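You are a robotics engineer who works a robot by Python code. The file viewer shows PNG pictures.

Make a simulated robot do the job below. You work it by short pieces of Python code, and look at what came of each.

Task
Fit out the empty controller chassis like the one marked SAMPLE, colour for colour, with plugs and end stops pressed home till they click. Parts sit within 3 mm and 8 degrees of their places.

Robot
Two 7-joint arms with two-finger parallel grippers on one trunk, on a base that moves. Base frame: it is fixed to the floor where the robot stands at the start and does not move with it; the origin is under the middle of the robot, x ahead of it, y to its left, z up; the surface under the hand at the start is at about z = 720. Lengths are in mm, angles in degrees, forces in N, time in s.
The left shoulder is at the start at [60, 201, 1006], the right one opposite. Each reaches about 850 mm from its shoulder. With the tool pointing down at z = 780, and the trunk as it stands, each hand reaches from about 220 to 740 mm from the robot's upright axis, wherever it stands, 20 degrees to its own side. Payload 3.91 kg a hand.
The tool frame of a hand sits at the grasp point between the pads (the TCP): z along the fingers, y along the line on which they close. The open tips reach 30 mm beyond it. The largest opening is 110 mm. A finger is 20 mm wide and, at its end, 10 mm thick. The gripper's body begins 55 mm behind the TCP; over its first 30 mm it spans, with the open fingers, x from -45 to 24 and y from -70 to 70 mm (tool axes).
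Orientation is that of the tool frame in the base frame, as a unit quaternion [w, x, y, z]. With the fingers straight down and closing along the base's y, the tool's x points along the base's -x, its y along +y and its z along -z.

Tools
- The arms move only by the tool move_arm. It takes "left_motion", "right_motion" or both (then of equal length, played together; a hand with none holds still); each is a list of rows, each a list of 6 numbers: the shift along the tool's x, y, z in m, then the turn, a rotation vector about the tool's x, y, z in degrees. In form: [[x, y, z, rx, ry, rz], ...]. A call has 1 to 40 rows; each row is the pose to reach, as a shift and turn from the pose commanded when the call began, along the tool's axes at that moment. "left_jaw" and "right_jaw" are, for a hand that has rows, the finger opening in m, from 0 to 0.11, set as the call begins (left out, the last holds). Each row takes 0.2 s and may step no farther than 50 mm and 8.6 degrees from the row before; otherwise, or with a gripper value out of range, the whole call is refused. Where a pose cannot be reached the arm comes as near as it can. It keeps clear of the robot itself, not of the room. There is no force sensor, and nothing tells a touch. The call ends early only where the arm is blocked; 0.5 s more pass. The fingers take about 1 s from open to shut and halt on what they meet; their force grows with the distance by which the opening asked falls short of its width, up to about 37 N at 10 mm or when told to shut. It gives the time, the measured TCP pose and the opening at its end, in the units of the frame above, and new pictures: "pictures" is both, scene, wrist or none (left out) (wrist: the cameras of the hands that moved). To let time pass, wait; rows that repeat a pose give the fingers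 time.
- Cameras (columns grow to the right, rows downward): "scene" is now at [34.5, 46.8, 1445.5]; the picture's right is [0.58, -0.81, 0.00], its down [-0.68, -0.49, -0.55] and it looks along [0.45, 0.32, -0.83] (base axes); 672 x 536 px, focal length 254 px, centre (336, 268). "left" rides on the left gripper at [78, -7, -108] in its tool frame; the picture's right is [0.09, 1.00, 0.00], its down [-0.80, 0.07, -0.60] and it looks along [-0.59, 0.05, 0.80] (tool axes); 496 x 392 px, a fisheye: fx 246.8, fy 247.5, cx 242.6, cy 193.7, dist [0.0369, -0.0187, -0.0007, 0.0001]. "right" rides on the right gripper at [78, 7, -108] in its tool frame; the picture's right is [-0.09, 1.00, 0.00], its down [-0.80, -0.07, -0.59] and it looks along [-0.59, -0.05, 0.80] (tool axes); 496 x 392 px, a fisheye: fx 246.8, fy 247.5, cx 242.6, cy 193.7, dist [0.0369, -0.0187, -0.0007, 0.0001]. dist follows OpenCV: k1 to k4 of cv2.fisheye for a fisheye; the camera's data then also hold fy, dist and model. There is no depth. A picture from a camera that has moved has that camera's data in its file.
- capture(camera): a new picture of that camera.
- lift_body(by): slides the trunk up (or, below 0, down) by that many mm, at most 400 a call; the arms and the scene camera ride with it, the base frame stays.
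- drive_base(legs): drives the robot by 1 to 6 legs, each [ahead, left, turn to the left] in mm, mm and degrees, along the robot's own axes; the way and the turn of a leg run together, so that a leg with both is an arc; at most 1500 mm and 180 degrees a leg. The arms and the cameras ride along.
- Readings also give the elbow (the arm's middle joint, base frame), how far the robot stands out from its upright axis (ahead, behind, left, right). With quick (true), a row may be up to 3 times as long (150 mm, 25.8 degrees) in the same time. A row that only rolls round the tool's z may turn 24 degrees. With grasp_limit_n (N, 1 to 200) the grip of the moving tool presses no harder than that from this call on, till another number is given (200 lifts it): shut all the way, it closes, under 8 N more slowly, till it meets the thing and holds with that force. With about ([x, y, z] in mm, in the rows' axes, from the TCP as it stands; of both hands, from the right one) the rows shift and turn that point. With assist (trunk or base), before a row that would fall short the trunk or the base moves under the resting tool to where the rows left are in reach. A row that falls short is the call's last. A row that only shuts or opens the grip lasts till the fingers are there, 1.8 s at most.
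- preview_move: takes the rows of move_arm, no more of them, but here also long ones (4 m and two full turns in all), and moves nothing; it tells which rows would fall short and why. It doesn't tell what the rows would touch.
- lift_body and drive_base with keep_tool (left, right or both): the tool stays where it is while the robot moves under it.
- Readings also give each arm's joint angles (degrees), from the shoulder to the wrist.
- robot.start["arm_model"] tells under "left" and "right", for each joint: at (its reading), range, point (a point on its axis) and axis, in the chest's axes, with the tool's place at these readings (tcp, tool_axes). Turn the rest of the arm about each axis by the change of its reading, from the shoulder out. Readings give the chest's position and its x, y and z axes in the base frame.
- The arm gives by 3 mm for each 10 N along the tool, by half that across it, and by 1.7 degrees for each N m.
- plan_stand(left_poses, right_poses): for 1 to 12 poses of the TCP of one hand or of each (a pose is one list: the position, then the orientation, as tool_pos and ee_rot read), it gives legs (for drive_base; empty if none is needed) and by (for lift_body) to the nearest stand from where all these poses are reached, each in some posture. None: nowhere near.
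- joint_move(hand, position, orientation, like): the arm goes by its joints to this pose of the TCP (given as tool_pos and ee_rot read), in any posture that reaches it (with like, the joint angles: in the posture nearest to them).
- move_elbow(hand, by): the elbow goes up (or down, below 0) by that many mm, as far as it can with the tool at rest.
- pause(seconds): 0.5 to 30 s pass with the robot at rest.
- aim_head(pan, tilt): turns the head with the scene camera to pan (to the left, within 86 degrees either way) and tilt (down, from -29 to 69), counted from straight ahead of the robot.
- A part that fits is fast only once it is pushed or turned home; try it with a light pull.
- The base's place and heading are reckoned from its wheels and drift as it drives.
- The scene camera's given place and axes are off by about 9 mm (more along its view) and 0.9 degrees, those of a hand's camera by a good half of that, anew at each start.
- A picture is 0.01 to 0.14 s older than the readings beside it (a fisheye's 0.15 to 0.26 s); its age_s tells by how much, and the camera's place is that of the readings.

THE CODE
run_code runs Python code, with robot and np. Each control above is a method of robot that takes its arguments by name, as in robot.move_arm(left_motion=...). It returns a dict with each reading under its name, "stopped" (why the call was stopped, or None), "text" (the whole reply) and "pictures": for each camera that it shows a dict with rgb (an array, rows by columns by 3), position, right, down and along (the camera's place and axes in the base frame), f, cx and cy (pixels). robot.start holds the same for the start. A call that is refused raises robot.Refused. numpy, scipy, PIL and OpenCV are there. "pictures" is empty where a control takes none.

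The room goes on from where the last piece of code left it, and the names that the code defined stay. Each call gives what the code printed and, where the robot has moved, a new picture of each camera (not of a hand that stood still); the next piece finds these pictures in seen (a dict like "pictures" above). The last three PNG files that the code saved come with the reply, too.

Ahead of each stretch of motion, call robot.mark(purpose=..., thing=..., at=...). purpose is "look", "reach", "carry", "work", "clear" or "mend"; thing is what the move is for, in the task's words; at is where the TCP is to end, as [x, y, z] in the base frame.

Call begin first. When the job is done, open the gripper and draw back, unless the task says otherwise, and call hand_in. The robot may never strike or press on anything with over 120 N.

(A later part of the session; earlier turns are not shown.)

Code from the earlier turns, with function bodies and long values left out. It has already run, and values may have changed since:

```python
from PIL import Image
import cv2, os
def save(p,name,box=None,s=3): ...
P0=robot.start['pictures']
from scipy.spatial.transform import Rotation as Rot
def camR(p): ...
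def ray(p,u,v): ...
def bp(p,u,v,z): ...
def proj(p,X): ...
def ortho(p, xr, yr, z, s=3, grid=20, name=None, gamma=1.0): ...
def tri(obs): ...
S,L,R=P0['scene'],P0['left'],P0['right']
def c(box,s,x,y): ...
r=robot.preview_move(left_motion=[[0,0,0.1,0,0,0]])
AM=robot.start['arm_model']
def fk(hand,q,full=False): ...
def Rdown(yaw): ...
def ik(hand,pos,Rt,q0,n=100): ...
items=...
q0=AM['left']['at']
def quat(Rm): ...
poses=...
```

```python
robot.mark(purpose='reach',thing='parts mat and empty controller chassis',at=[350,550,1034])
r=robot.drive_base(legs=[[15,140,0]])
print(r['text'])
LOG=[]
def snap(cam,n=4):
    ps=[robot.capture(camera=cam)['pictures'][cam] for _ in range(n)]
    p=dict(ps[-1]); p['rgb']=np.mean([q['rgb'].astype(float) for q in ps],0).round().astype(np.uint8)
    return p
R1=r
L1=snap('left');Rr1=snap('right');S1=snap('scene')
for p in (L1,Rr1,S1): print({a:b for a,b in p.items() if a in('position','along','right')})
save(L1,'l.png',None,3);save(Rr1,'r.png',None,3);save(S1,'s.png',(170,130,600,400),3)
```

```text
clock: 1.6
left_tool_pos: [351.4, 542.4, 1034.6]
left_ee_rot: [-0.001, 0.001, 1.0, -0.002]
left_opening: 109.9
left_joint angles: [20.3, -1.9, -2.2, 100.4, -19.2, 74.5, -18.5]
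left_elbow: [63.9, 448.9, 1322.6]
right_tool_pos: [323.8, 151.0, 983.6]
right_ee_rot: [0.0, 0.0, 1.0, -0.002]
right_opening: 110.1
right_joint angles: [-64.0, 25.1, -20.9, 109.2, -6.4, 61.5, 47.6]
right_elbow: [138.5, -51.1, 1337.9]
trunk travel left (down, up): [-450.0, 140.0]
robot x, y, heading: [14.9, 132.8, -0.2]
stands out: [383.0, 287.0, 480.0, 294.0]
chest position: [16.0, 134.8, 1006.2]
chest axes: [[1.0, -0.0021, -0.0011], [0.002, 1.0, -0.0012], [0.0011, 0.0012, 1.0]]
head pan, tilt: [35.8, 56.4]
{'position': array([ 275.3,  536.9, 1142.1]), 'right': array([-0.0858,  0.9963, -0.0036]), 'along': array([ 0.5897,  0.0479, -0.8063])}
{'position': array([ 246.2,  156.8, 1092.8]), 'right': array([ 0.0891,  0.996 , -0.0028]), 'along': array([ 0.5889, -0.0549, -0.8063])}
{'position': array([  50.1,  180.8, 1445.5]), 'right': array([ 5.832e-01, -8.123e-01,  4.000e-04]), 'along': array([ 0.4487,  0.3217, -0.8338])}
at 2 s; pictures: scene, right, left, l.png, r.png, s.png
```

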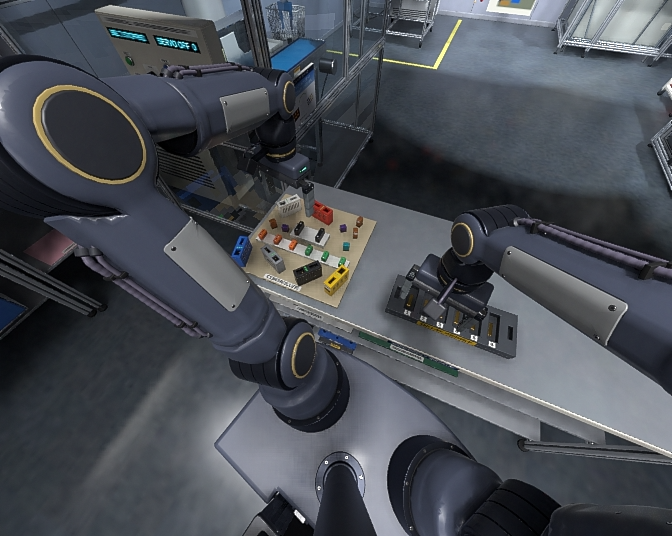

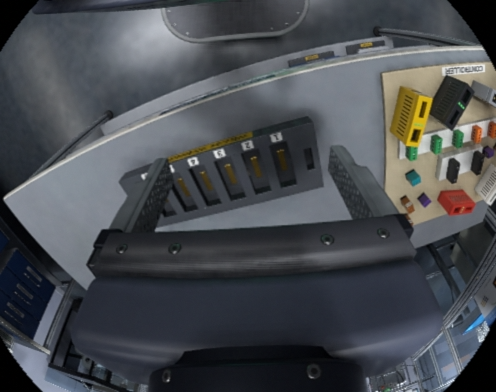

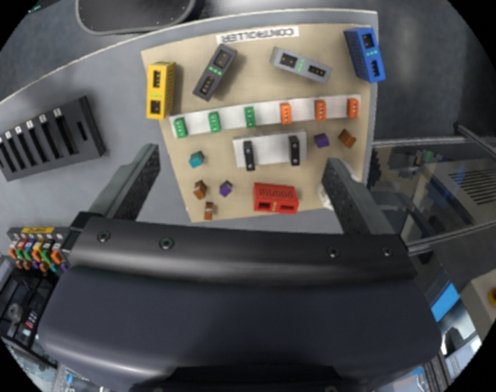

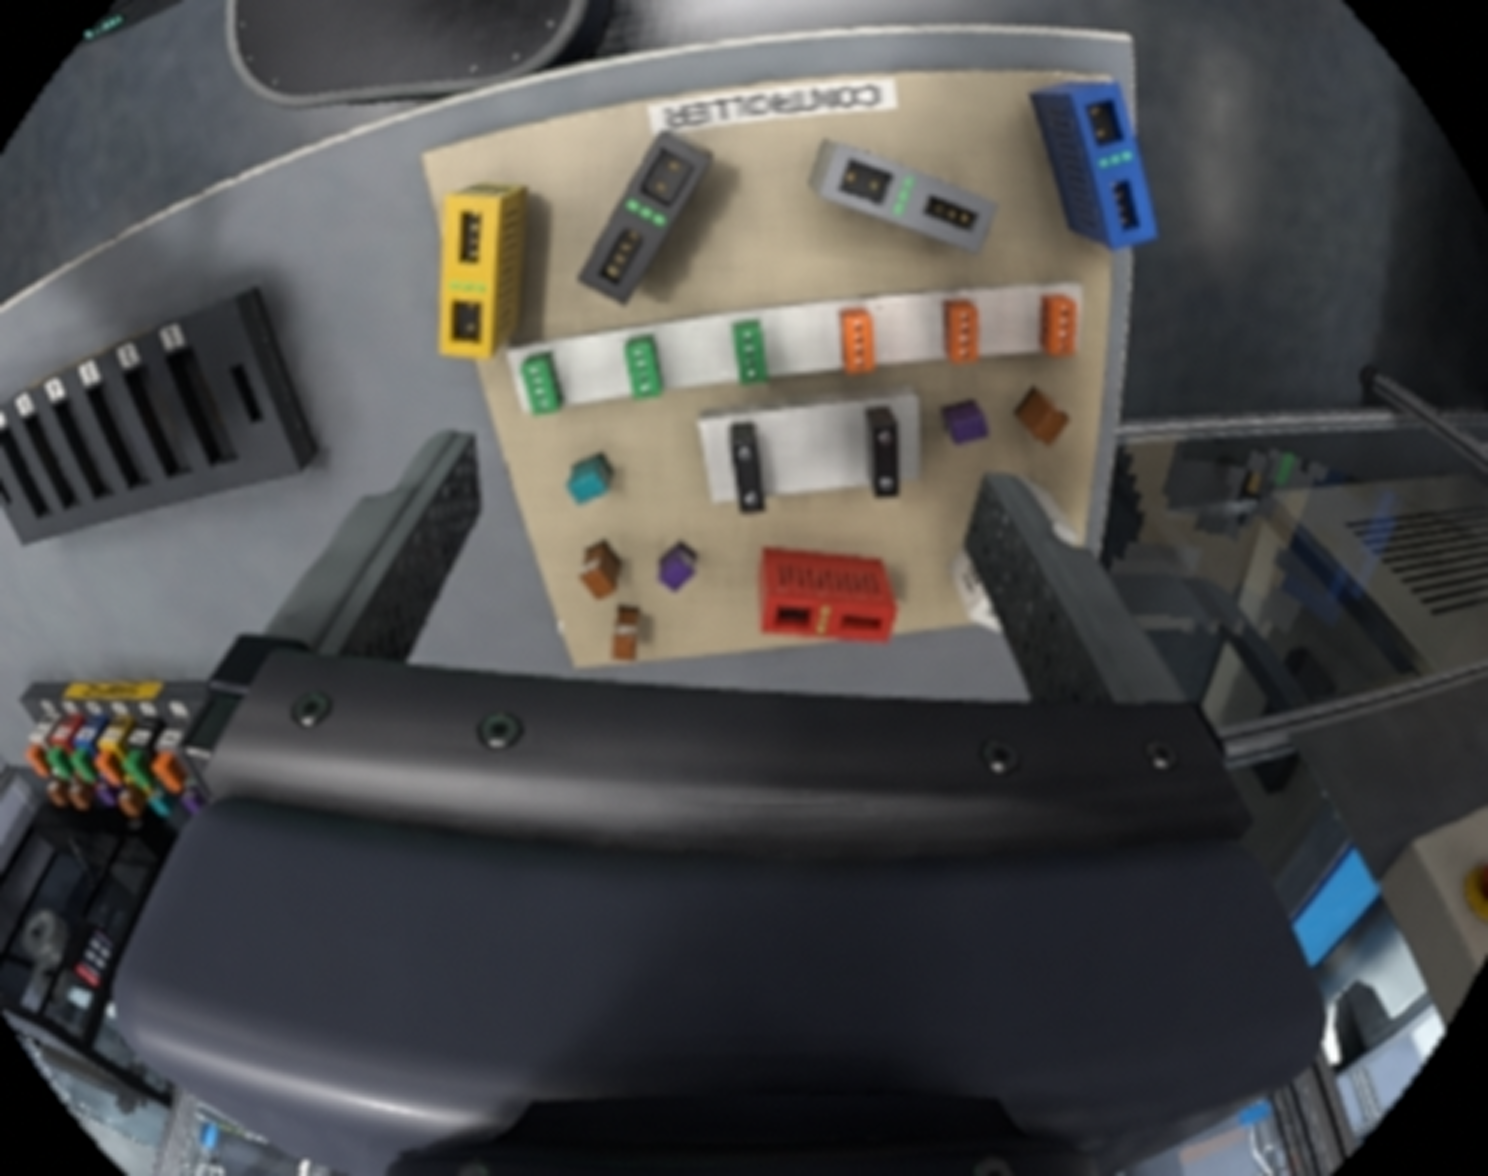

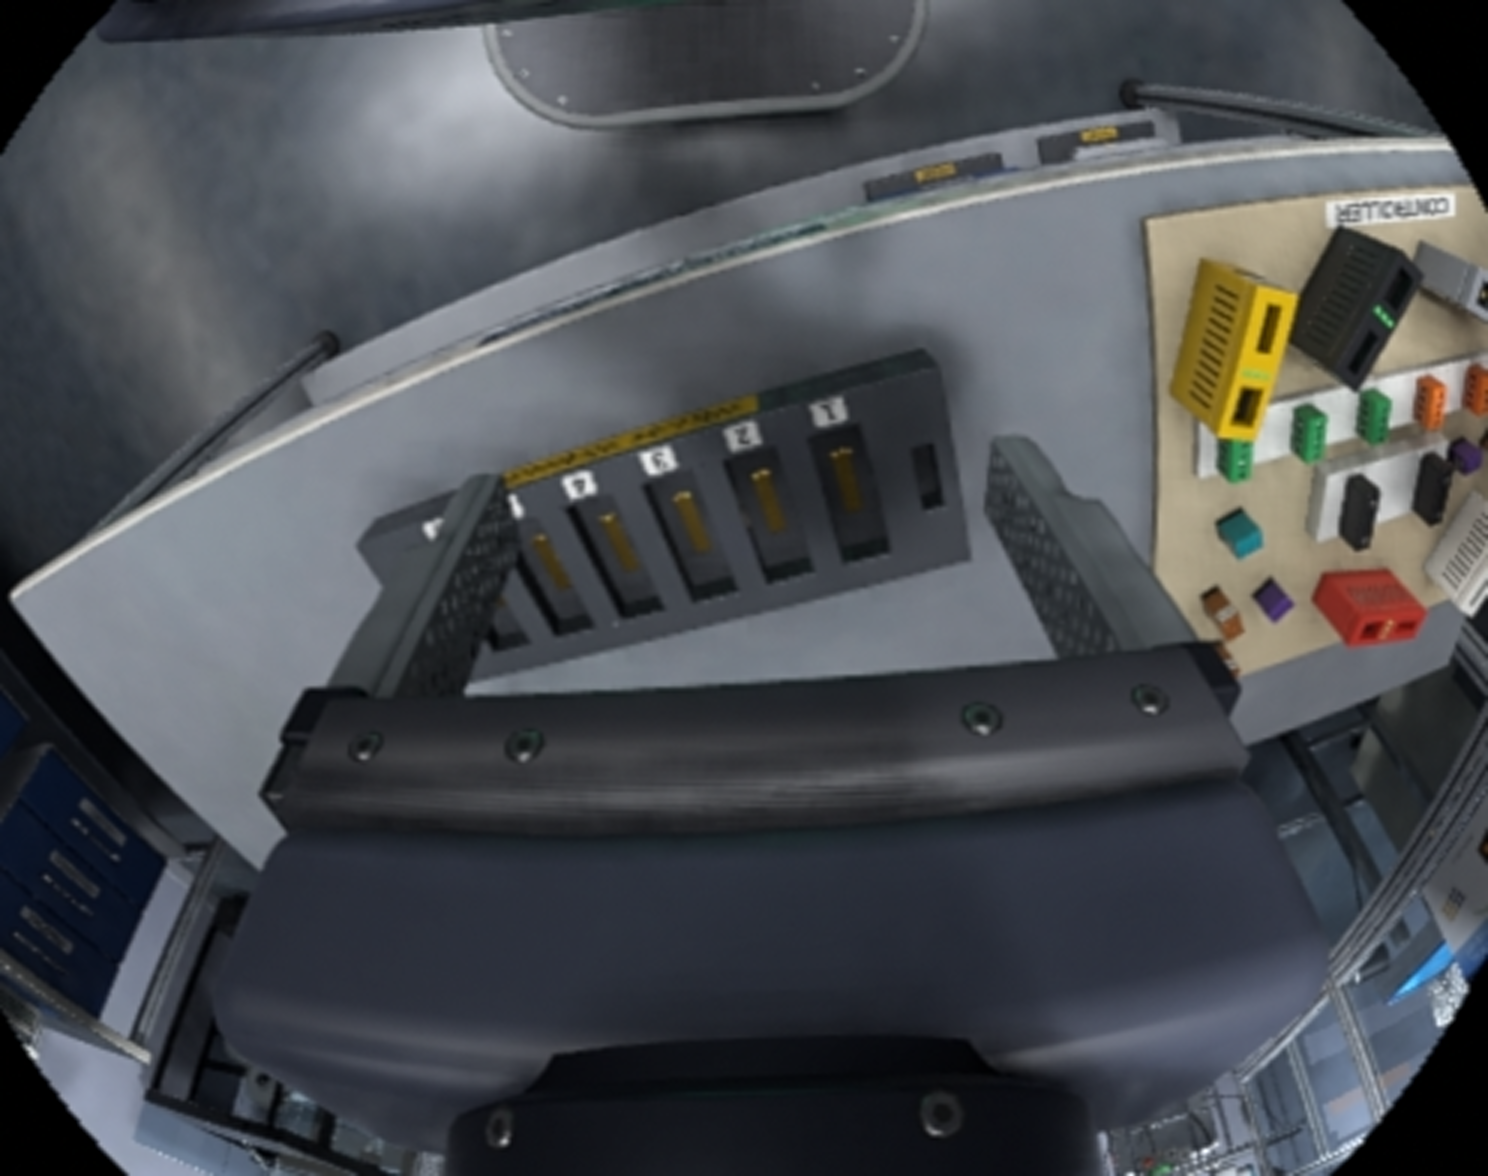

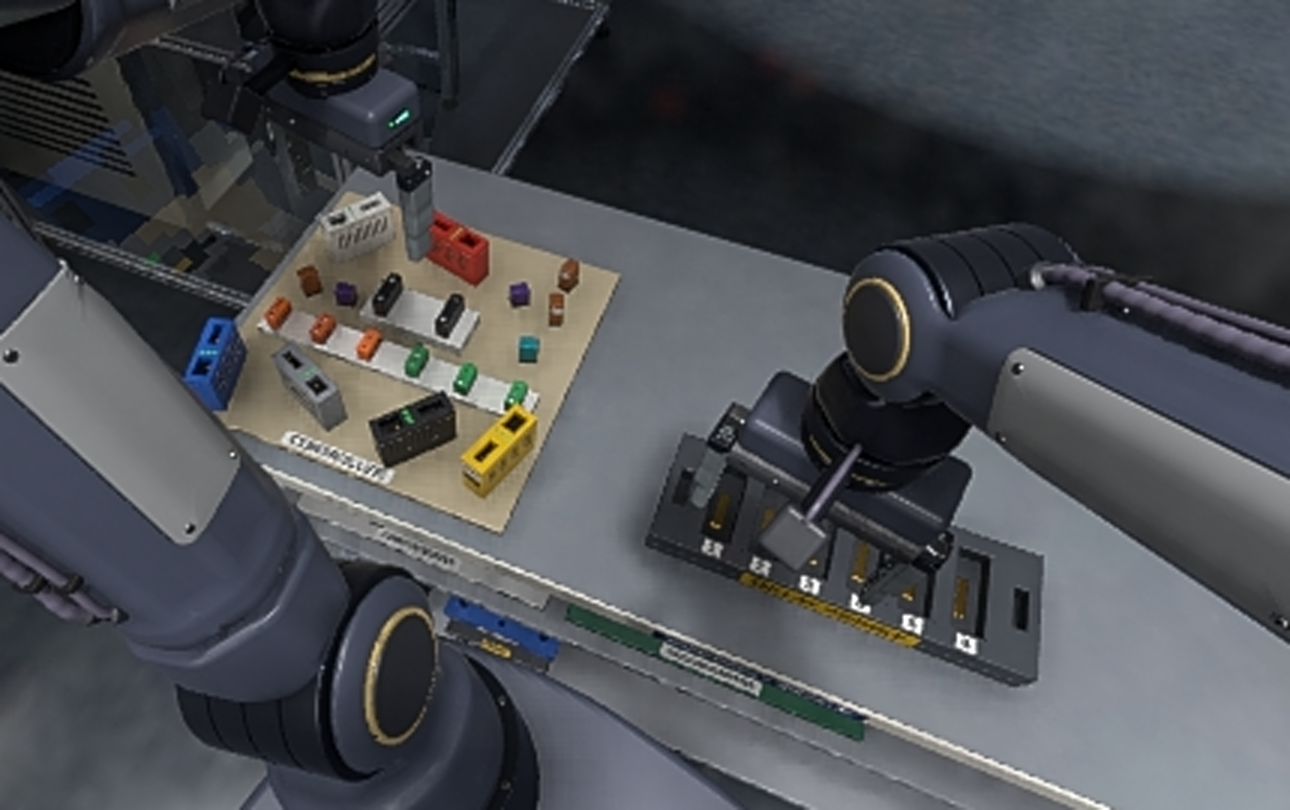

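```python
print(bp(L1,178/3,709/3,757).round(),bp(L1,48/3,706/3,757).round())
def q2R(q): return Rot.from_quat([q[1],q[2],q[3],q[0]]).as_matrix()
def RT(yaw,tilt=0,roll=0):
    return Rot.from_euler('z',yaw,degrees=True).as_matrix()@Rot.from_euler('y',-tilt,degrees=True).as_matrix()@Rot.from_euler('x',roll,degrees=True).as_matrix()@np.diag([-1.,1,-1])
CMD={'left':[np.array([351.8,542.8,1034.6]),np.array([-0.1,0,0.])],'right':[np.array([323.8,150.5,983.8]),np.array([-0.1,0,0.])]}
def mkpath(hand,wps,vmax=45.,wmax=8.,blend=25.,n=None):
    """wps: list of (x,y,z,yaw[,tilt,roll]); rounded corners, eased ends"""
    P=[np.r_[CMD[hand][0],CMD[hand][1]]]+[np.r_[w,np.zeros(6-len(w))].astype(float) for w in wps]
    k=vmax/wmax
    def ln(d): return max(np.linalg.norm(d[:3]),k*np.linalg.norm(d[3:]))
    pts=[P[0]]
    for i in range(1,len(P)-1):
        a,b,c_=P[i-1],P[i],P[i+1]
        la,lc=ln(b-a),ln(c_-b)
        if la<1e-6 or lc<1e-6: pts.append(b);continue
        A=b+(a-b)*min(.5,blend/la);C=b+(c_-b)*min(.5,blend/lc)
        for t in np.linspace(0,1,12): pts.append((1-t)**2*A+2*t*(1-t)*b+t*t*C)
    pts.append(P[-1]);pts=np.array(pts)
    s=np.r_[0,np.cumsum([ln(d)+1e-9 for d in np.diff(pts,axis=0)])]
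    if n is None:
        n=1
        while True:
            w=np.minimum(1,np.minimum((np.arange(n)+1)/2.2,(n-np.arange(n))/3.))
            if w.sum()*vmax>=s[-1]:break
            n+=1
    w=np.minimum(1,np.minimum((np.arange(n)+1)/2.2,(n-np.arange(n))/3.))
    ss=np.cumsum(w)/w.sum()*s[-1]
    return np.array([np.interp(ss,s,pts[:,j]) for j in range(6)]).T
def torows(hand,path):
    p0,a0=CMD[hand];R0=RT(*a0)
    return [[float(x) for x in np.r_[R0.T@(q[:3]-p0)/1000,np.degrees(Rot.from_matrix(R0.T@RT(*q[3:])).as_rotvec())]] for q in path]
LAST={}
def report(hand,r):
    p=np.array(r[hand+'_tool_pos']);Rm=q2R(r[hand+'_ee_rot'])
    e=np.degrees(Rot.from_matrix(Rm@RT(*CMD[hand][1]).T).as_rotvec())
    print(hand,'cmd',CMD[hand][0].round(1),CMD[hand][1].round(1),'meas-cmd',(p-CMD[hand][0]).round(1),e.round(2),'open',r[hand+'_opening'],'q',np.round(r[hand+'_joint angles']).astype(int).tolist(),'chest z',r['chest position'][2],'t',r['clock'],'STOP '+str(r['stopped']) if r['stopped'] else '')
def run(hand,path,jaw=None,**kw):
    a={hand+'_motion':torows(hand,path)}
    if jaw is not None:a[hand+'_jaw']=jaw/1000
    r=robot.move_arm(**a,**kw)
    CMD[hand]=[path[-1][:3].copy(),path[-1][3:].copy()]
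    LAST[hand]=r;LOG.append((hand,path[-1].copy(),r))
    report(hand,r)
    extra=[k for k in r if k not in R1]
    if extra or r['stopped']: print(r['text'])
    return r
def go(hand,wps,jaw=None,vmax=45.,wmax=8.,blend=25.,**kw):
    return run(hand,mkpath(hand,wps,vmax,wmax,blend),jaw,**kw)
def prev(hand,wps,**k):
    path=mkpath(hand,wps,**k)
    print(len(path),robot.preview_move(**{hand+'_motion':torows(hand,path)})['text'])
prev('right',[(785,-60,935,12,35)])
```

```text
[751.  58. 757.] [ 792. -170.  757.]
13 every row is in reach
at 2 s; pictures: scene
```

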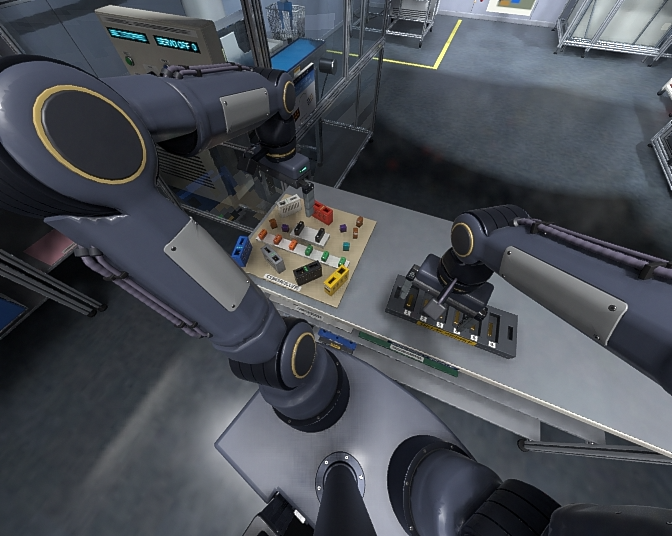

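```python
robot.mark(purpose='look',thing='chassis marked SAMPLE',at=[785,-55,930])
r=go('right',[(785,-55,930,12,33)])
RS=snap('right');S2=snap('scene')
save(RS,'r.png',(60,20,440,240),4);save(S2,'s.png',(330,150,600,400),4)
```

```text
right cmd [785. -55. 930.] [12. 33.  0.] meas-cmd [-1.6 -2.6 -3.4] [-0.01  0.17  0.09] open 110.1 q [-5, 61, -9, 42, -5, 45, -12] chest z 1005.8 t 5.3 
clock: 5.3
left_tool_pos: [351.3, 541.3, 1035.6]
left_ee_rot: [-0.001, 0.001, 1.0, -0.001]
left_opening: 109.9
left_joint angles: [20.4, -2.2, -2.3, 100.6, -19.2, 74.5, -18.6]
left_elbow: [61.7, 443.2, 1323.9]
right_tool_pos: [783.4, -57.6, 926.6]
right_ee_rot: [0.281, -0.101, 0.954, 0.03]
right_opening: 110.1
right_joint angles: [-5.3, 61.1, -9.4, 42.4, -5.2, 45.1, -12.3]
right_elbow: [370.6, -100.2, 1167.2]
right joints allow a turn about the tool's z of: [200.0, -170.0]
trunk travel left (down, up): [-450.0, 140.0]
robot x, y, heading: [14.9, 132.6, -0.2]
stands out: [806.0, 287.0, 479.0, 288.0]
chest position: [17.3, 134.2, 1005.8]
chest axes: [[1.0, -0.0021, -0.002], [0.0021, 1.0, -0.0005], [0.002, 0.0005, 1.0]]
head pan, tilt: [35.8, 56.4]
at 5 s; pictures: scene, right, r.png, s.png
```

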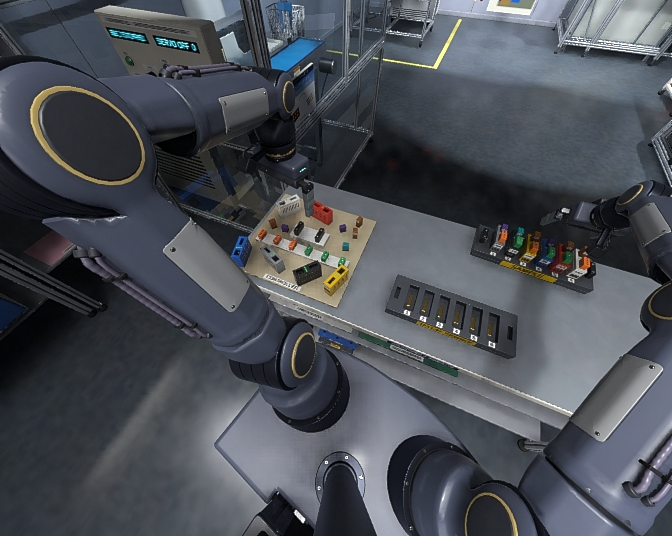

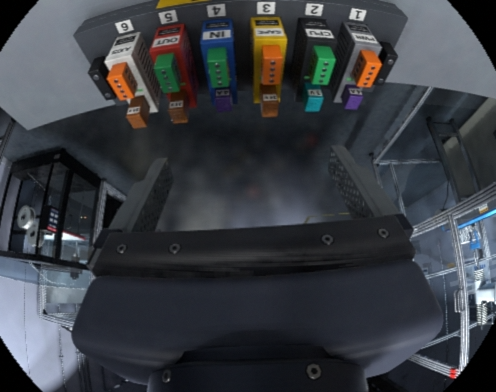

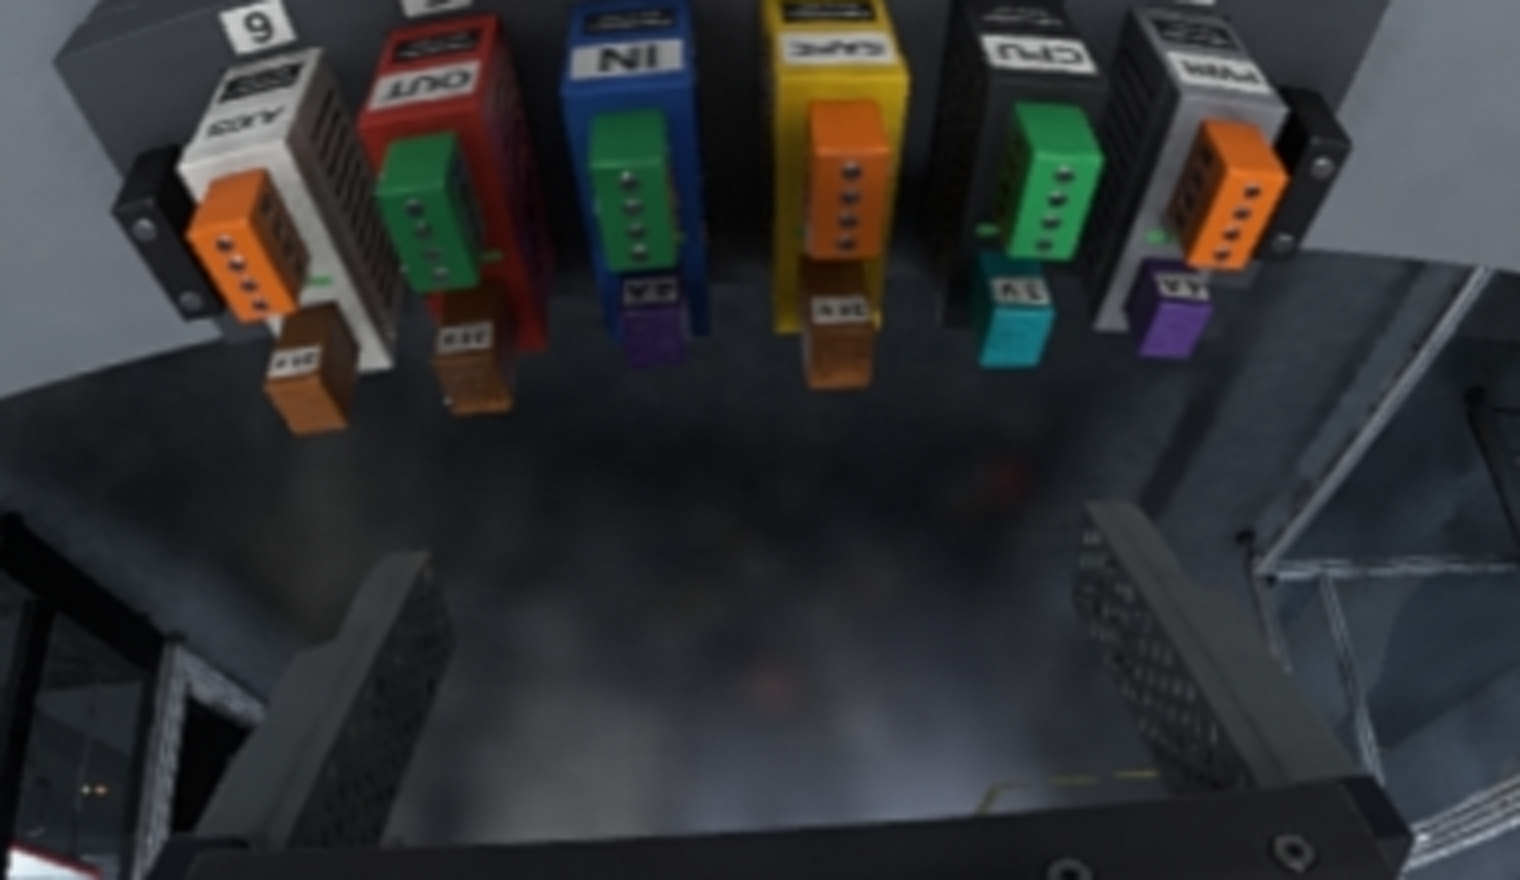

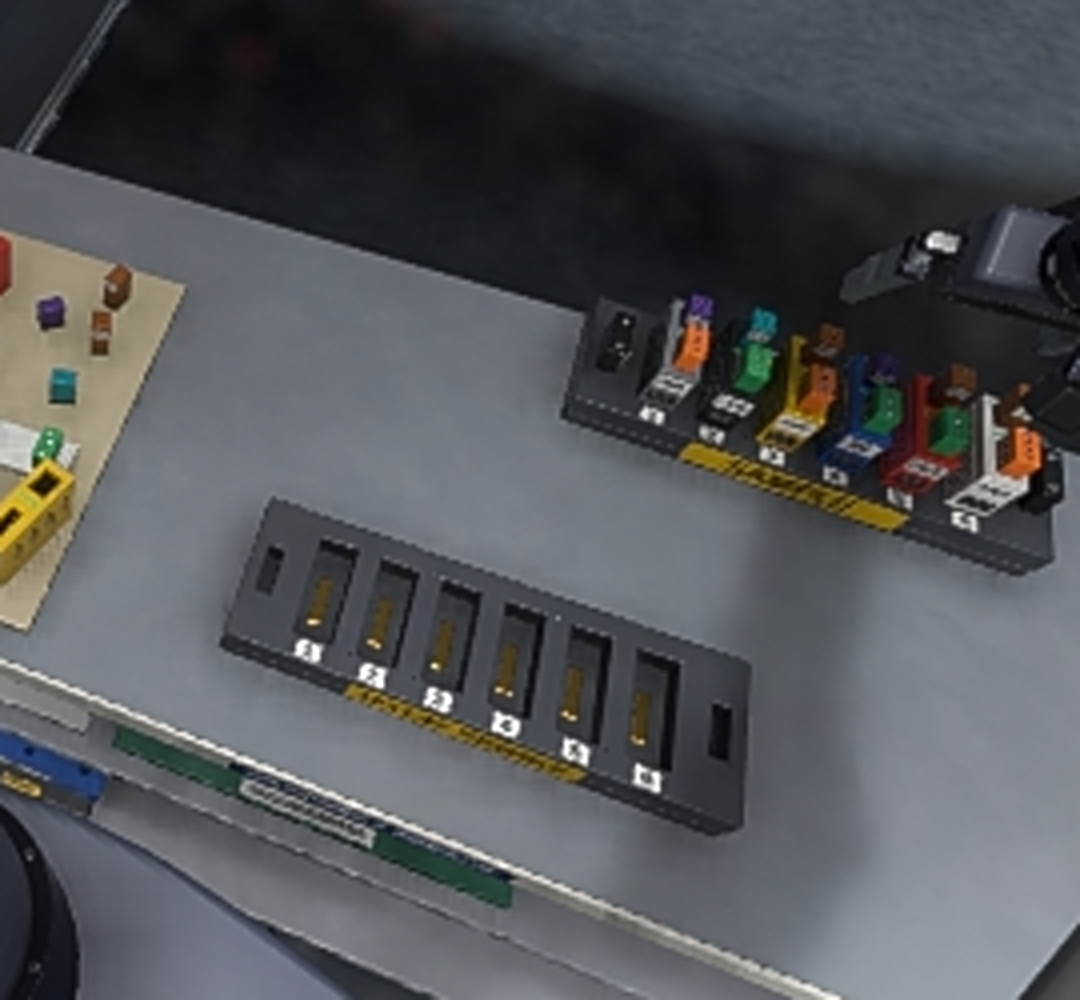

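```python
def nomcam(hand):
    p=P0[hand];Rt=q2R(robot.start[hand+'_ee_rot'])
    return (camR(p)@Rt)
print(nomcam('left').round(4));print((camR(L1)@q2R(R1['left_ee_rot'])).round(4))
print(nomcam('right').round(4));print((camR(Rr1)@q2R(R1['right_ee_rot'])).round(4))
def mkcam(base,pos,Rc):
    p=dict(base);p['position']=np.array(pos,float);p['right'],p['down'],p['along']=Rc;return p
Lt=mkcam(L1,[78,-7,-108],nomcam('left'))
def crop(p,box,s,gamma=1.):
    im=p['rgb'][box[1]:box[3],box[0]:box[2]]
    if gamma!=1: im=(255*(im/255.)**gamma).astype(np.uint8)
    return np.ascontiguousarray(cv2.resize(im,None,fx=s,fy=s,interpolation=cv2.INTER_CUBIC))
def tocrop(uv,box,s): return (np.asarray(uv)-np.array(box[:2])+.5)*s-.5
def ticks(im,box,s,step=10):
    for x in range(-(-box[0]//step)*step,box[2],step):
        X=int(tocrop((x,0),box,s)[0]);cv2.line(im,(X,0),(X,6),(255,255,0),1);cv2.putText(im,str(x),(X-12,17),0,.38,(255,255,0),1)
    for y in range(-(-box[1]//step)*step,box[3],step):
        Y=int(tocrop((0,y),box,s)[1]);cv2.line(im,(0,Y),(6,Y),(255,255,0),1);cv2.putText(im,str(y),(8,Y+4),0,.38,(255,255,0),1)
    return im
ims=[]
for box in [(100,135,175,230),(310,140,385,235)]:
    im=crop(L1,box,9,.7)
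    for x in(-10,10):
        for y in(-65,-55,55,65):
            for z in(30,0,-30):
                uv=tocrop(proj(Lt,[x,y,z]),box,9);cv2.circle(im,tuple(int(a) for a in uv),3,(255,0,0),-1)
    ims.append(ticks(im,box,9))
Image.fromarray(np.hstack(ims)).save('a.png')
Image.fromarray(ticks(crop(RS,(70,0,250,135),8,.75),(70,0,250,135),8)).save('b.png')
Image.fromarray(ticks(crop(RS,(240,0,420,135),8,.75),(240,0,420,135),8)).save('c.png')
```

```text
[[ 8.680e-02  9.962e-01  1.000e-04]
 [-8.003e-01  6.980e-02 -5.955e-01]
 [-5.933e-01  5.160e-02  8.033e-01]]
[[ 8.780e-02  9.961e-01 -2.000e-04]
 [-8.018e-01  7.050e-02 -5.935e-01]
 [-5.912e-01  5.230e-02  8.049e-01]]
[[-8.880e-02  9.960e-01 -2.000e-04]
 [-8.008e-01 -7.150e-02 -5.948e-01]
 [-5.925e-01 -5.250e-02  8.039e-01]]
[[-0.0891  0.996  -0.0012]
 [-0.8033 -0.0727 -0.5911]
 [-0.5889 -0.0517  0.8065]]
at 5 s; pictures: a.png, b.png, c.png
```

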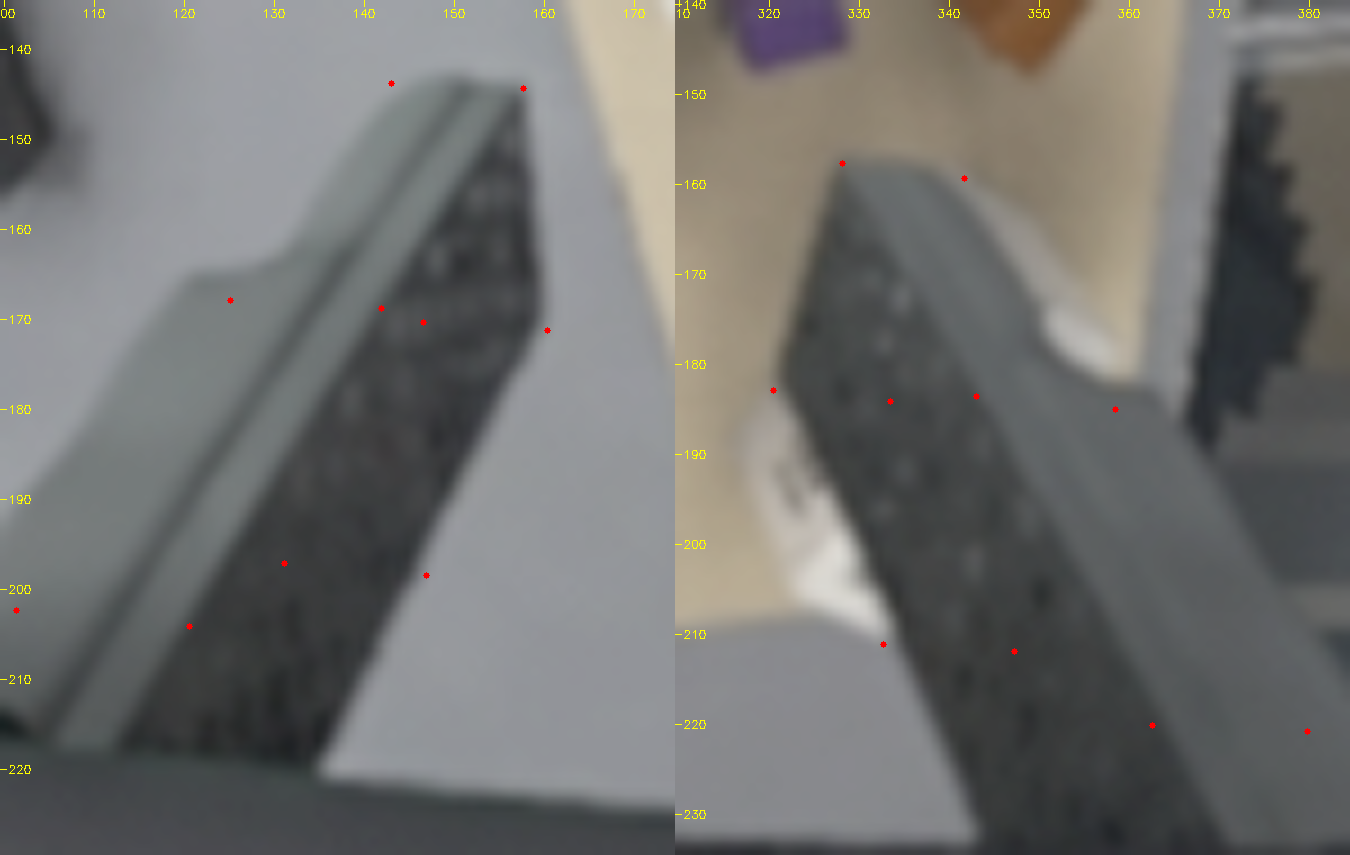

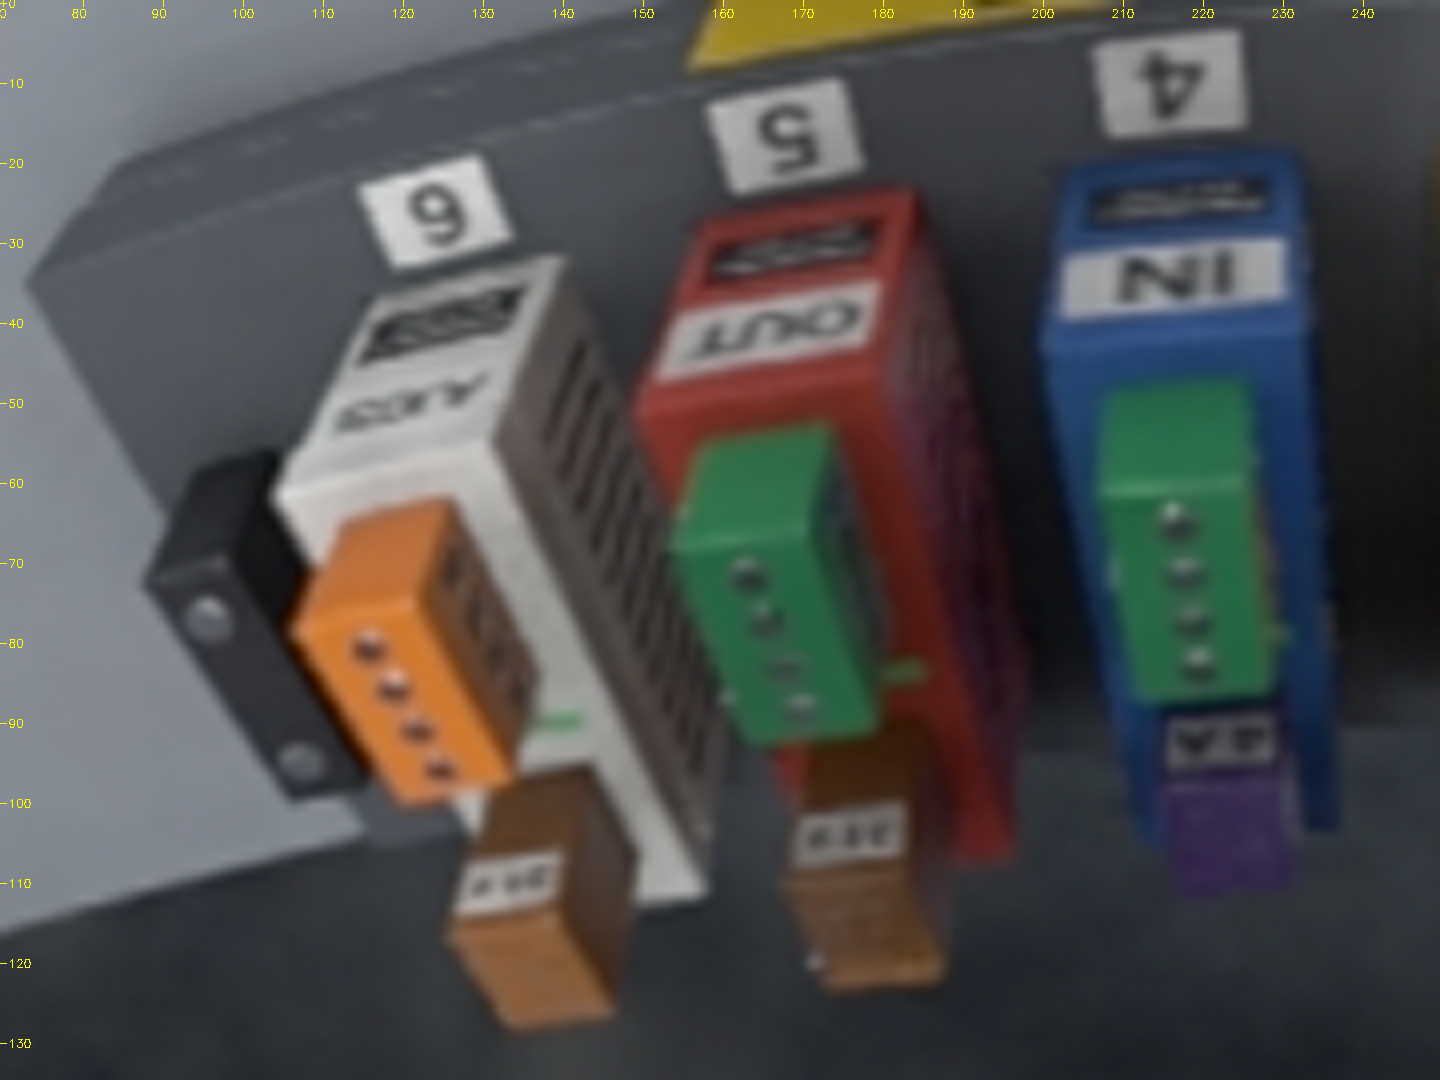

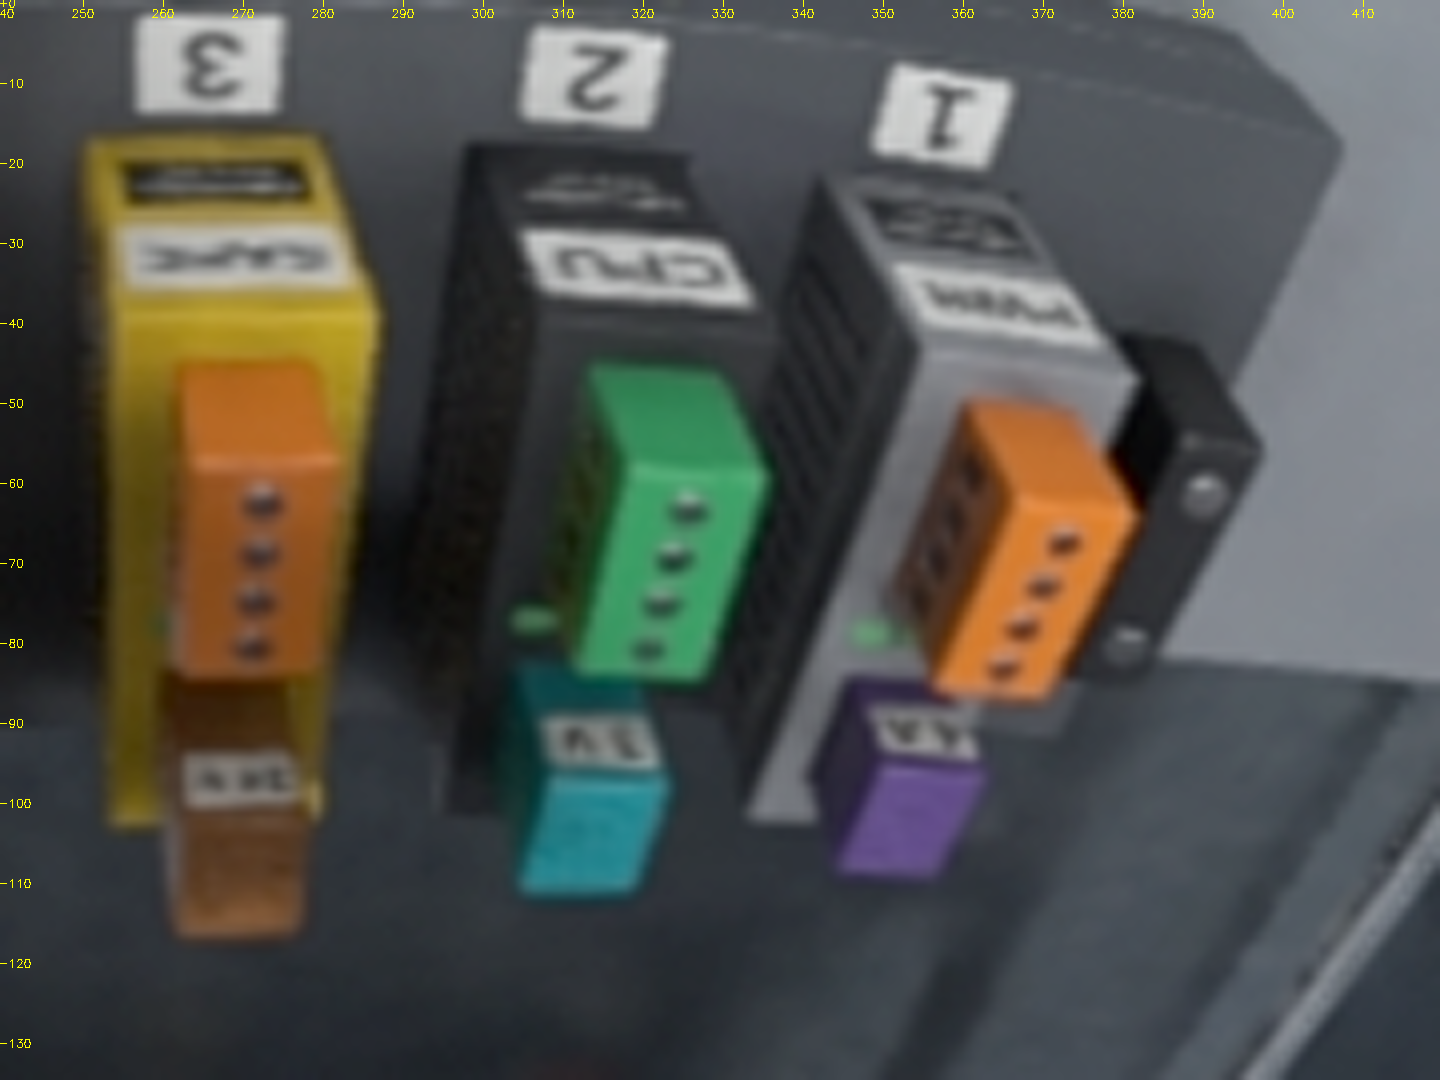

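```python
from scipy.optimize import least_squares
B=lambda x,y:c((70,0),8,x,y); C=lambda x,y:c((240,0),8,x,y)
D0=dict(x=825,y=-45,yaw=12,z=757,rx=0,ry=0,ml=42,mw=14,mh=36,pu=-20,pl=14,pw=7,ph=20,su=22,bl=9,bw=6,bh=25,tl=9,tw=6,th=20,fl=8,fw=6,fh=18,ev=155,el=22,ew=6,eh=25,eu=0,cf=-65,cb=60,cw=175,ch=25,lu=-54)
def sampts(d):
    v=lambda k:(3.5-k)*45.
    o=[]
    ml,mw,mh=d['ml'],d['mw'],d['mh']
    o+=[((-ml,v(3)-mw,0),C(88,139)),((-ml,v(3)+mw,0),C(320,134)),((-ml,v(3)-mw,mh),C(110,312)),((-ml,v(3)+mw,mh),C(377,312)),((ml,v(3)-mw,mh),C(109,827)),((ml,v(3)+mw,mh),C(322,822))]
    o+=[((-ml,v(1)-mw,0),C(822,172)),((-ml,v(1)+mw,0),C(1015,190)),((-ml,v(1)-mw,mh),C(921,345)),((-ml,v(1)+mw,mh),C(1138,378)),((ml,v(1)-mw,mh),C(748,821))]
    o+=[((-ml,v(6)-mw,0),B(378,298)),((-ml,v(6)+mw,0),B(563,255)),((-ml,v(6)-mw,mh),B(275,492)),((-ml,v(6)+mw,mh),B(492,437)),((ml,v(6)+mw,mh),B(707,895))]
    def box(u,vv,l,w,z0,h,pts):
        for (a,b,cc),uv in pts: o.append(((u+a*l,vv+b*w,z0+cc*h),uv))
    bf0,bf1,tf0,tf1,tb0,tb1,bb0,bb1=(-1,-1,0),(-1,1,0),(-1,-1,1),(-1,1,1),(1,-1,1),(1,1,1),(1,-1,0),(1,1,0)
    pg=lambda k,pts:box(d['pu'],v(k),d['pl'],d['pw'],mh,d['ph'],pts)
    pg(3,[(bf0,C(183,361)),(bf1,C(315,360)),(tf0,C(190,462)),(tf1,C(340,459)),(tb0,C(183,680)),(tb1,C(318,677))])
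    pg(2,[(bf0,C(587,364)),(bf1,C(718,371)),(tf0,C(628,466)),(tf1,C(768,472)),(tb0,C(575,678)),(tb1,C(704,682))])
    pg(1,[(bf0,C(965,398)),(bf1,C(1075,406)),(tf0,C(1015,498)),(tf1,C(1138,513)),(tb0,C(932,693)),(tb1,C(1048,698)),(bb0,C(893,580))])
    pg(6,[(bf0,B(345,520)),(bf1,B(450,496)),(tf0,B(291,627)),(tf1,B(413,598)),(tb0,B(402,805)),(tb1,B(514,790)),(bb1,B(540,672))])
    box(d['su'],v(6),d['bl'],d['bw'],mh,d['bh'],[(bf1,B(590,765)),(tf0,B(447,935)),(tf1,B(555,910)),(tb0,B(507,1031)),(tb1,B(614,1015)),(bb1,B(638,855))])
    box(d['su'],v(3),d['bl'],d['bw'],mh,d['bh'],[(tf0,C(172,822)),(tf1,C(308,818)),(tb0,C(177,938)),(tb1,C(298,933))])
    box(d['su'],v(2),d['tl'],d['tw'],mh,d['th'],[(bf0,C(520,660)),(tf0,C(550,778)),(tf1,C(668,780)),(tb0,C(519,891)),(tb1,C(633,896))])
    box(d['su'],v(1),d['fl'],d['fw'],mh,d['fh'],[(bf0,C(845,677)),(tf0,C(884,762)),(tf1,C(984,768)),(tb0,C(837,872)),(tb1,C(935,878)),(bb0,C(808,775))])
    box(d['eu'],d['ev'],d['el'],d['ew'],0,d['eh'],[(tf0,C(1178,438)),(tf1,C(1263,452)),(tb1,C(1140,685)),(bf1,C(1198,343))])
    box(d['eu'],-d['ev'],d['el'],d['ew'],0,d['eh'],[(tf0,B(143,583)),(tf1,B(228,560)),(tb0,B(288,801)),(bf0,B(203,468))])
    cw=d['cw']
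    o+=[((d['cf'],-cw,0),B(25,285)),((d['cf'],cw,0),C(1343,148)),((d['cb'],-cw,0),B(368,845)),((d['cb'],cw,0),C(1060,735)),((d['cf'],-cw,-d['ch']),B(122,160)),((d['cf'],cw,-d['ch']),C(1235,35))]
    for k,uv in zip((6,5,4,3,2,1),(B(436,212),B(785,137),B(1170,84),C(210,64),C(594,78),C(942,116))): o.append(((d['lu'],v(k),0),uv))
    return np.array([a for a,b in o]),np.array([b for a,b in o])
ks=list(D0)
def f(x):
    d=dict(zip(ks,x));X,uv=sampts(d)
    W=Rot.from_euler('xyz',[d['rx'],d['ry'],d['yaw']],degrees=True).apply(X)+[d['x'],d['y'],d['z']]
    return (proj(RS,W)-uv).ravel()
s=least_squares(f,[D0[k] for k in ks],loss='soft_l1',f_scale=.5)
DS=dict(zip(ks,s.x.round(2).tolist()));print(DS,np.sqrt(np.mean(s.fun**2)))
```

```text
{'x': 820.78, 'y': -43.39, 'yaw': 9.91, 'z': 756.84, 'rx': 0.27, 'ry': -0.38, 'ml': 41.15, 'mw': 13.93, 'mh': 39.37, 'pu': -19.89, 'pl': 15.28, 'pw': 7.55, 'ph': 19.1, 'su': 22.62, 'bl': 10.47, 'bw': 7.63, 'bh': 25.86, 'tl': 10.98, 'tw': 7.63, 'th': 19.89, 'fl': 10.61, 'fw': 7.47, 'fh': 15.59, 'ev': 154.35, 'el': 22.81, 'ew': 6.88, 'eh': 24.13, 'eu': 0.4, 'cf': -59.2, 'cb': 59.24, 'cw': 171.01, 'ch': 32.77, 'lu': -51.26} 0.3885894645740205
at 5 s; pictures: none, as the robot has not moved
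```

```python
Image.fromarray(ticks(crop(L1,(135,15,395,230),5,.85),(135,15,395,230),5)).save('a.png')
A0=lambda x,y:c((200,30),5,x,y); A1=lambda x,y:c((0,0),3,x,y)
for n,a,b in [('es1 s1',(599,680),(745,453)),('es1 s2',(597,749),(750,498)),('es2 s1',(803,660),(884,437)),('es2 s2',(797,727),(885,483)),('mat',(92,150),(423,155)),('mat2',(236,1000),(576,667)),('yel led',(212,396),(468,288)),('blk led',(525,303),(646,212)),('gry led',(894,308),(903,194)),('blu led',(1161,273),(1116,160)),('g2',(451,541),(645,368)),('o1',(779,516),(858,342)),('strip',(1068,436),(1081,286)),('holder',(516,620),(700,417))]:
    print(n,tri([(L,A0(*a)),(L1,A1(*b))]))
```

```text
es1 s1 (array([461. , 560.6, 765. ]), [[0.0, -0.2], [-0.0, 0.3]])
es1 s2 (array([488. , 566.1, 768.5]), [[0.1, -0.3], [-0.1, 0.3]])
es2 s1 (array([440.8, 636.6, 769.6]), [[0.0, -0.2], [-0.0, 0.2]])
es2 s2 (array([466.9, 641.5, 774.3]), [[0.0, -0.1], [-0.0, 0.1]])
mat (array([303.7, 366.5, 720.7]), [[-0.1, 0.5], [0.1, -0.5]])
mat2 (array([676. , 449.5, 720.3]), [[-0.0, 0.2], [0.0, -0.2]])
yel led (array([368.6, 411.7, 779.7]), [[-0.1, 0.3], [0.1, -0.3]])
blk led (array([328.1, 501.1, 781.2]), [[-0.0, 0.1], [0.0, -0.1]])
gry led (array([306.2, 619.8, 785.1]), [[-0.1, 0.1], [0.0, -0.1]])
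blu led (array([266.8, 724.7, 783.3]), [[-0.0, 0.1], [0.0, -0.1]])
g2 (array([421.9, 500.7, 745.4]), [[0.1, -0.3], [-0.0, 0.3]])
o1 (array([391.8, 615.5, 756.4]), [[0.0, -0.1], [-0.0, 0.2]])
strip (array([343.1, 746.3, 735.1]), [[-0.0, 0.1], [0.0, -0.1]])
holder (array([454.1, 533.5, 736.2]), [[0.1, -0.5], [-0.1, 0.5]])
at 5 s; pictures: a.png
```

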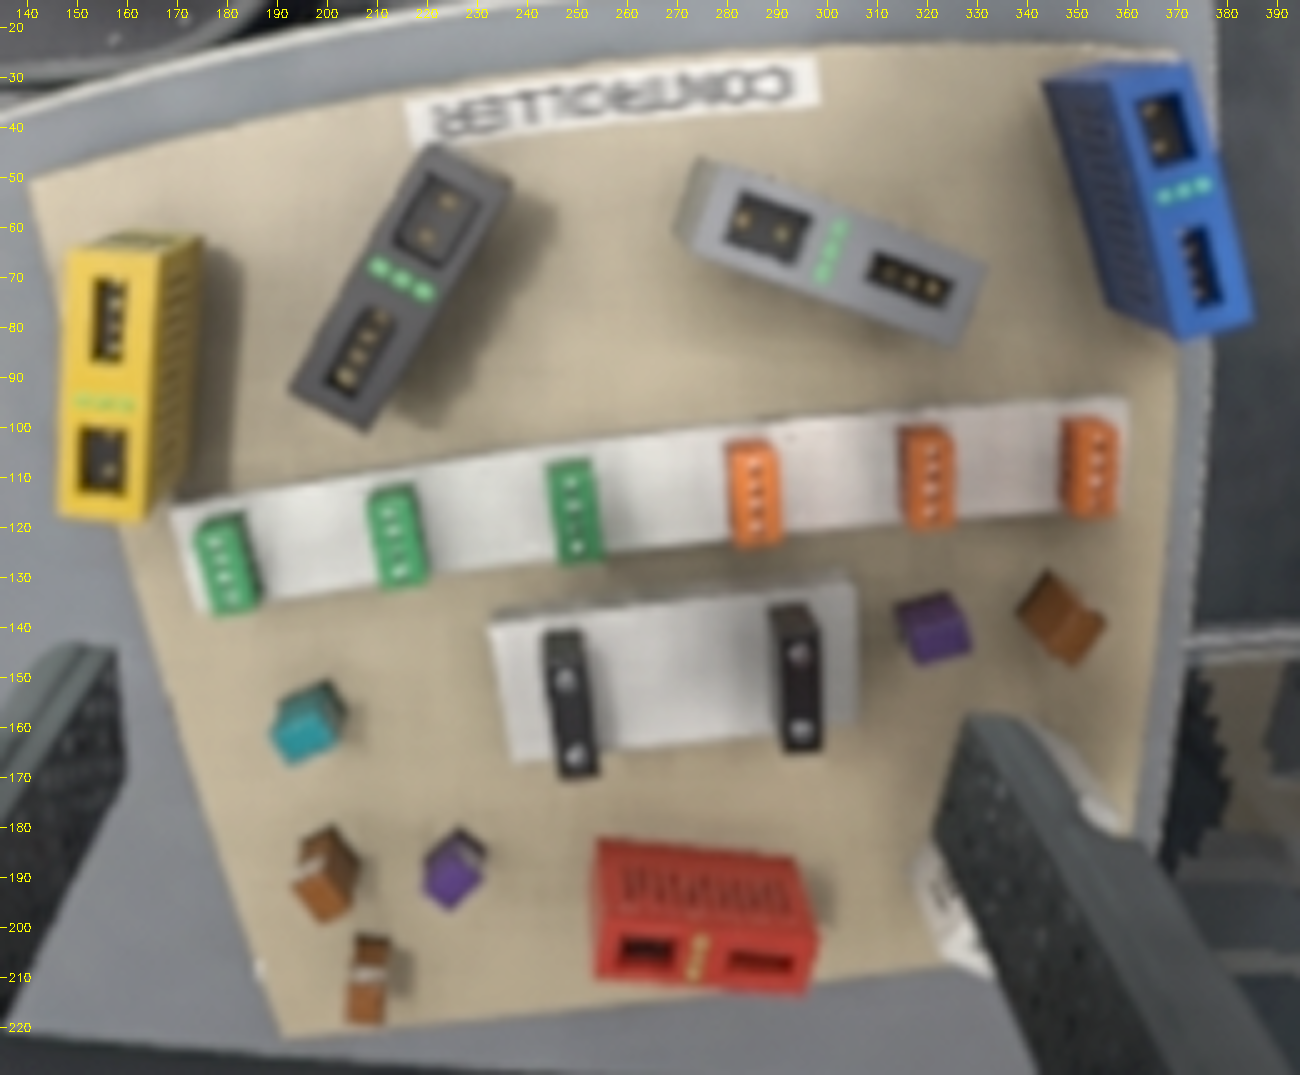

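```python
def report(hand,r):
    p=np.array(r[hand+'_tool_pos']);Rm=q2R(r[hand+'_ee_rot'])
    e=np.degrees(Rot.from_matrix(Rm@RT(*CMD[hand][1]).T).as_rotvec())
    print(hand,'cmd',CMD[hand][0].round(1),CMD[hand][1].round(1),'meas-cmd',(p-CMD[hand][0]).round(1),e.round(2),'open',r[hand+'_opening'],'q',np.round(r[hand+'_joint angles']).astype(int).tolist(),'chest z',r['chest position'][2],'t',r['clock'],'STOP '+str(r['stopped']) if r['stopped'] else '')
def run(hand,path,jaw=None,**kw):
    a={hand+'_motion':torows(hand,path)}
    if jaw is not None:a[hand+'_jaw']=jaw/1000
    r=robot.move_arm(**a,**kw)
    CMD[hand]=[path[-1][:3].copy(),path[-1][3:].copy()]
    LAST[hand]=r;LOG.append((hand,path[-1].copy(),r))
    report(hand,r)
    extra=[k for k in r if k not in R1 and 'joints allow' not in k]
    if extra or r['stopped']: print(r['text'])
    return r
pr=mkpath('right',[(505,-285,905,95,38)]);pl=mkpath('left',[(475,563,865,13)],n=len(pr))
print(len(pr),robot.preview_move(left_motion=torows('left',pl),right_motion=torows('right',pr))['text'])
robot.mark(purpose='reach',thing='first end stop',at=[475,563,865])
r=robot.move_arm(left_motion=torows('left',pl),right_motion=torows('right',pr),left_jaw=.04)
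CMD['left']=[pl[-1][:3].copy(),pl[-1][3:].copy()];CMD['right']=[pr[-1][:3].copy(),pr[-1][3:].copy()]
report('left',r);report('right',r);LAST['left']=r;LOG.append(('left',pl[-1].copy(),r))
V={}
def view(name,cam='left',n=4):
    p=snap(cam,n);p['hand']=cam
    if cam!='scene':
        p['cmd']=np.r_[CMD[cam][0],CMD[cam][1]].copy();p['r']=LOG[-1][2]
    V[name]=p;return p
p=view('es1a');view('R_park','right');view('S3','scene')
print(p['position'],p['along'])
Image.fromarray(ticks(crop(p,(0,0,496,250),3,.85),(0,0,496,250),3,20)).save('a.png')
```

```text
13 every row is in reach
left cmd [475. 563. 865.] [13.  0.  0.] meas-cmd [-1.4 -2.4  1.8] [-0.04  0.34 -0.14] open 40.1 q [22, 30, -6, 90, -19, 53, -3] chest z 1006.2 t 9.0 
right cmd [ 505. -285.  905.] [95. 38.  0.] meas-cmd [-3.5 -3.5 -1.1] [-0.11  0.15 -0.23] open 110.1 q [48, 45, 26, 61, -4, 88, -121] chest z 1006.2 t 9.0 
[399.9 538.1 975.9] [ 0.5609  0.1803 -0.8079]
at 9 s; pictures: scene, right, left, a.png
```

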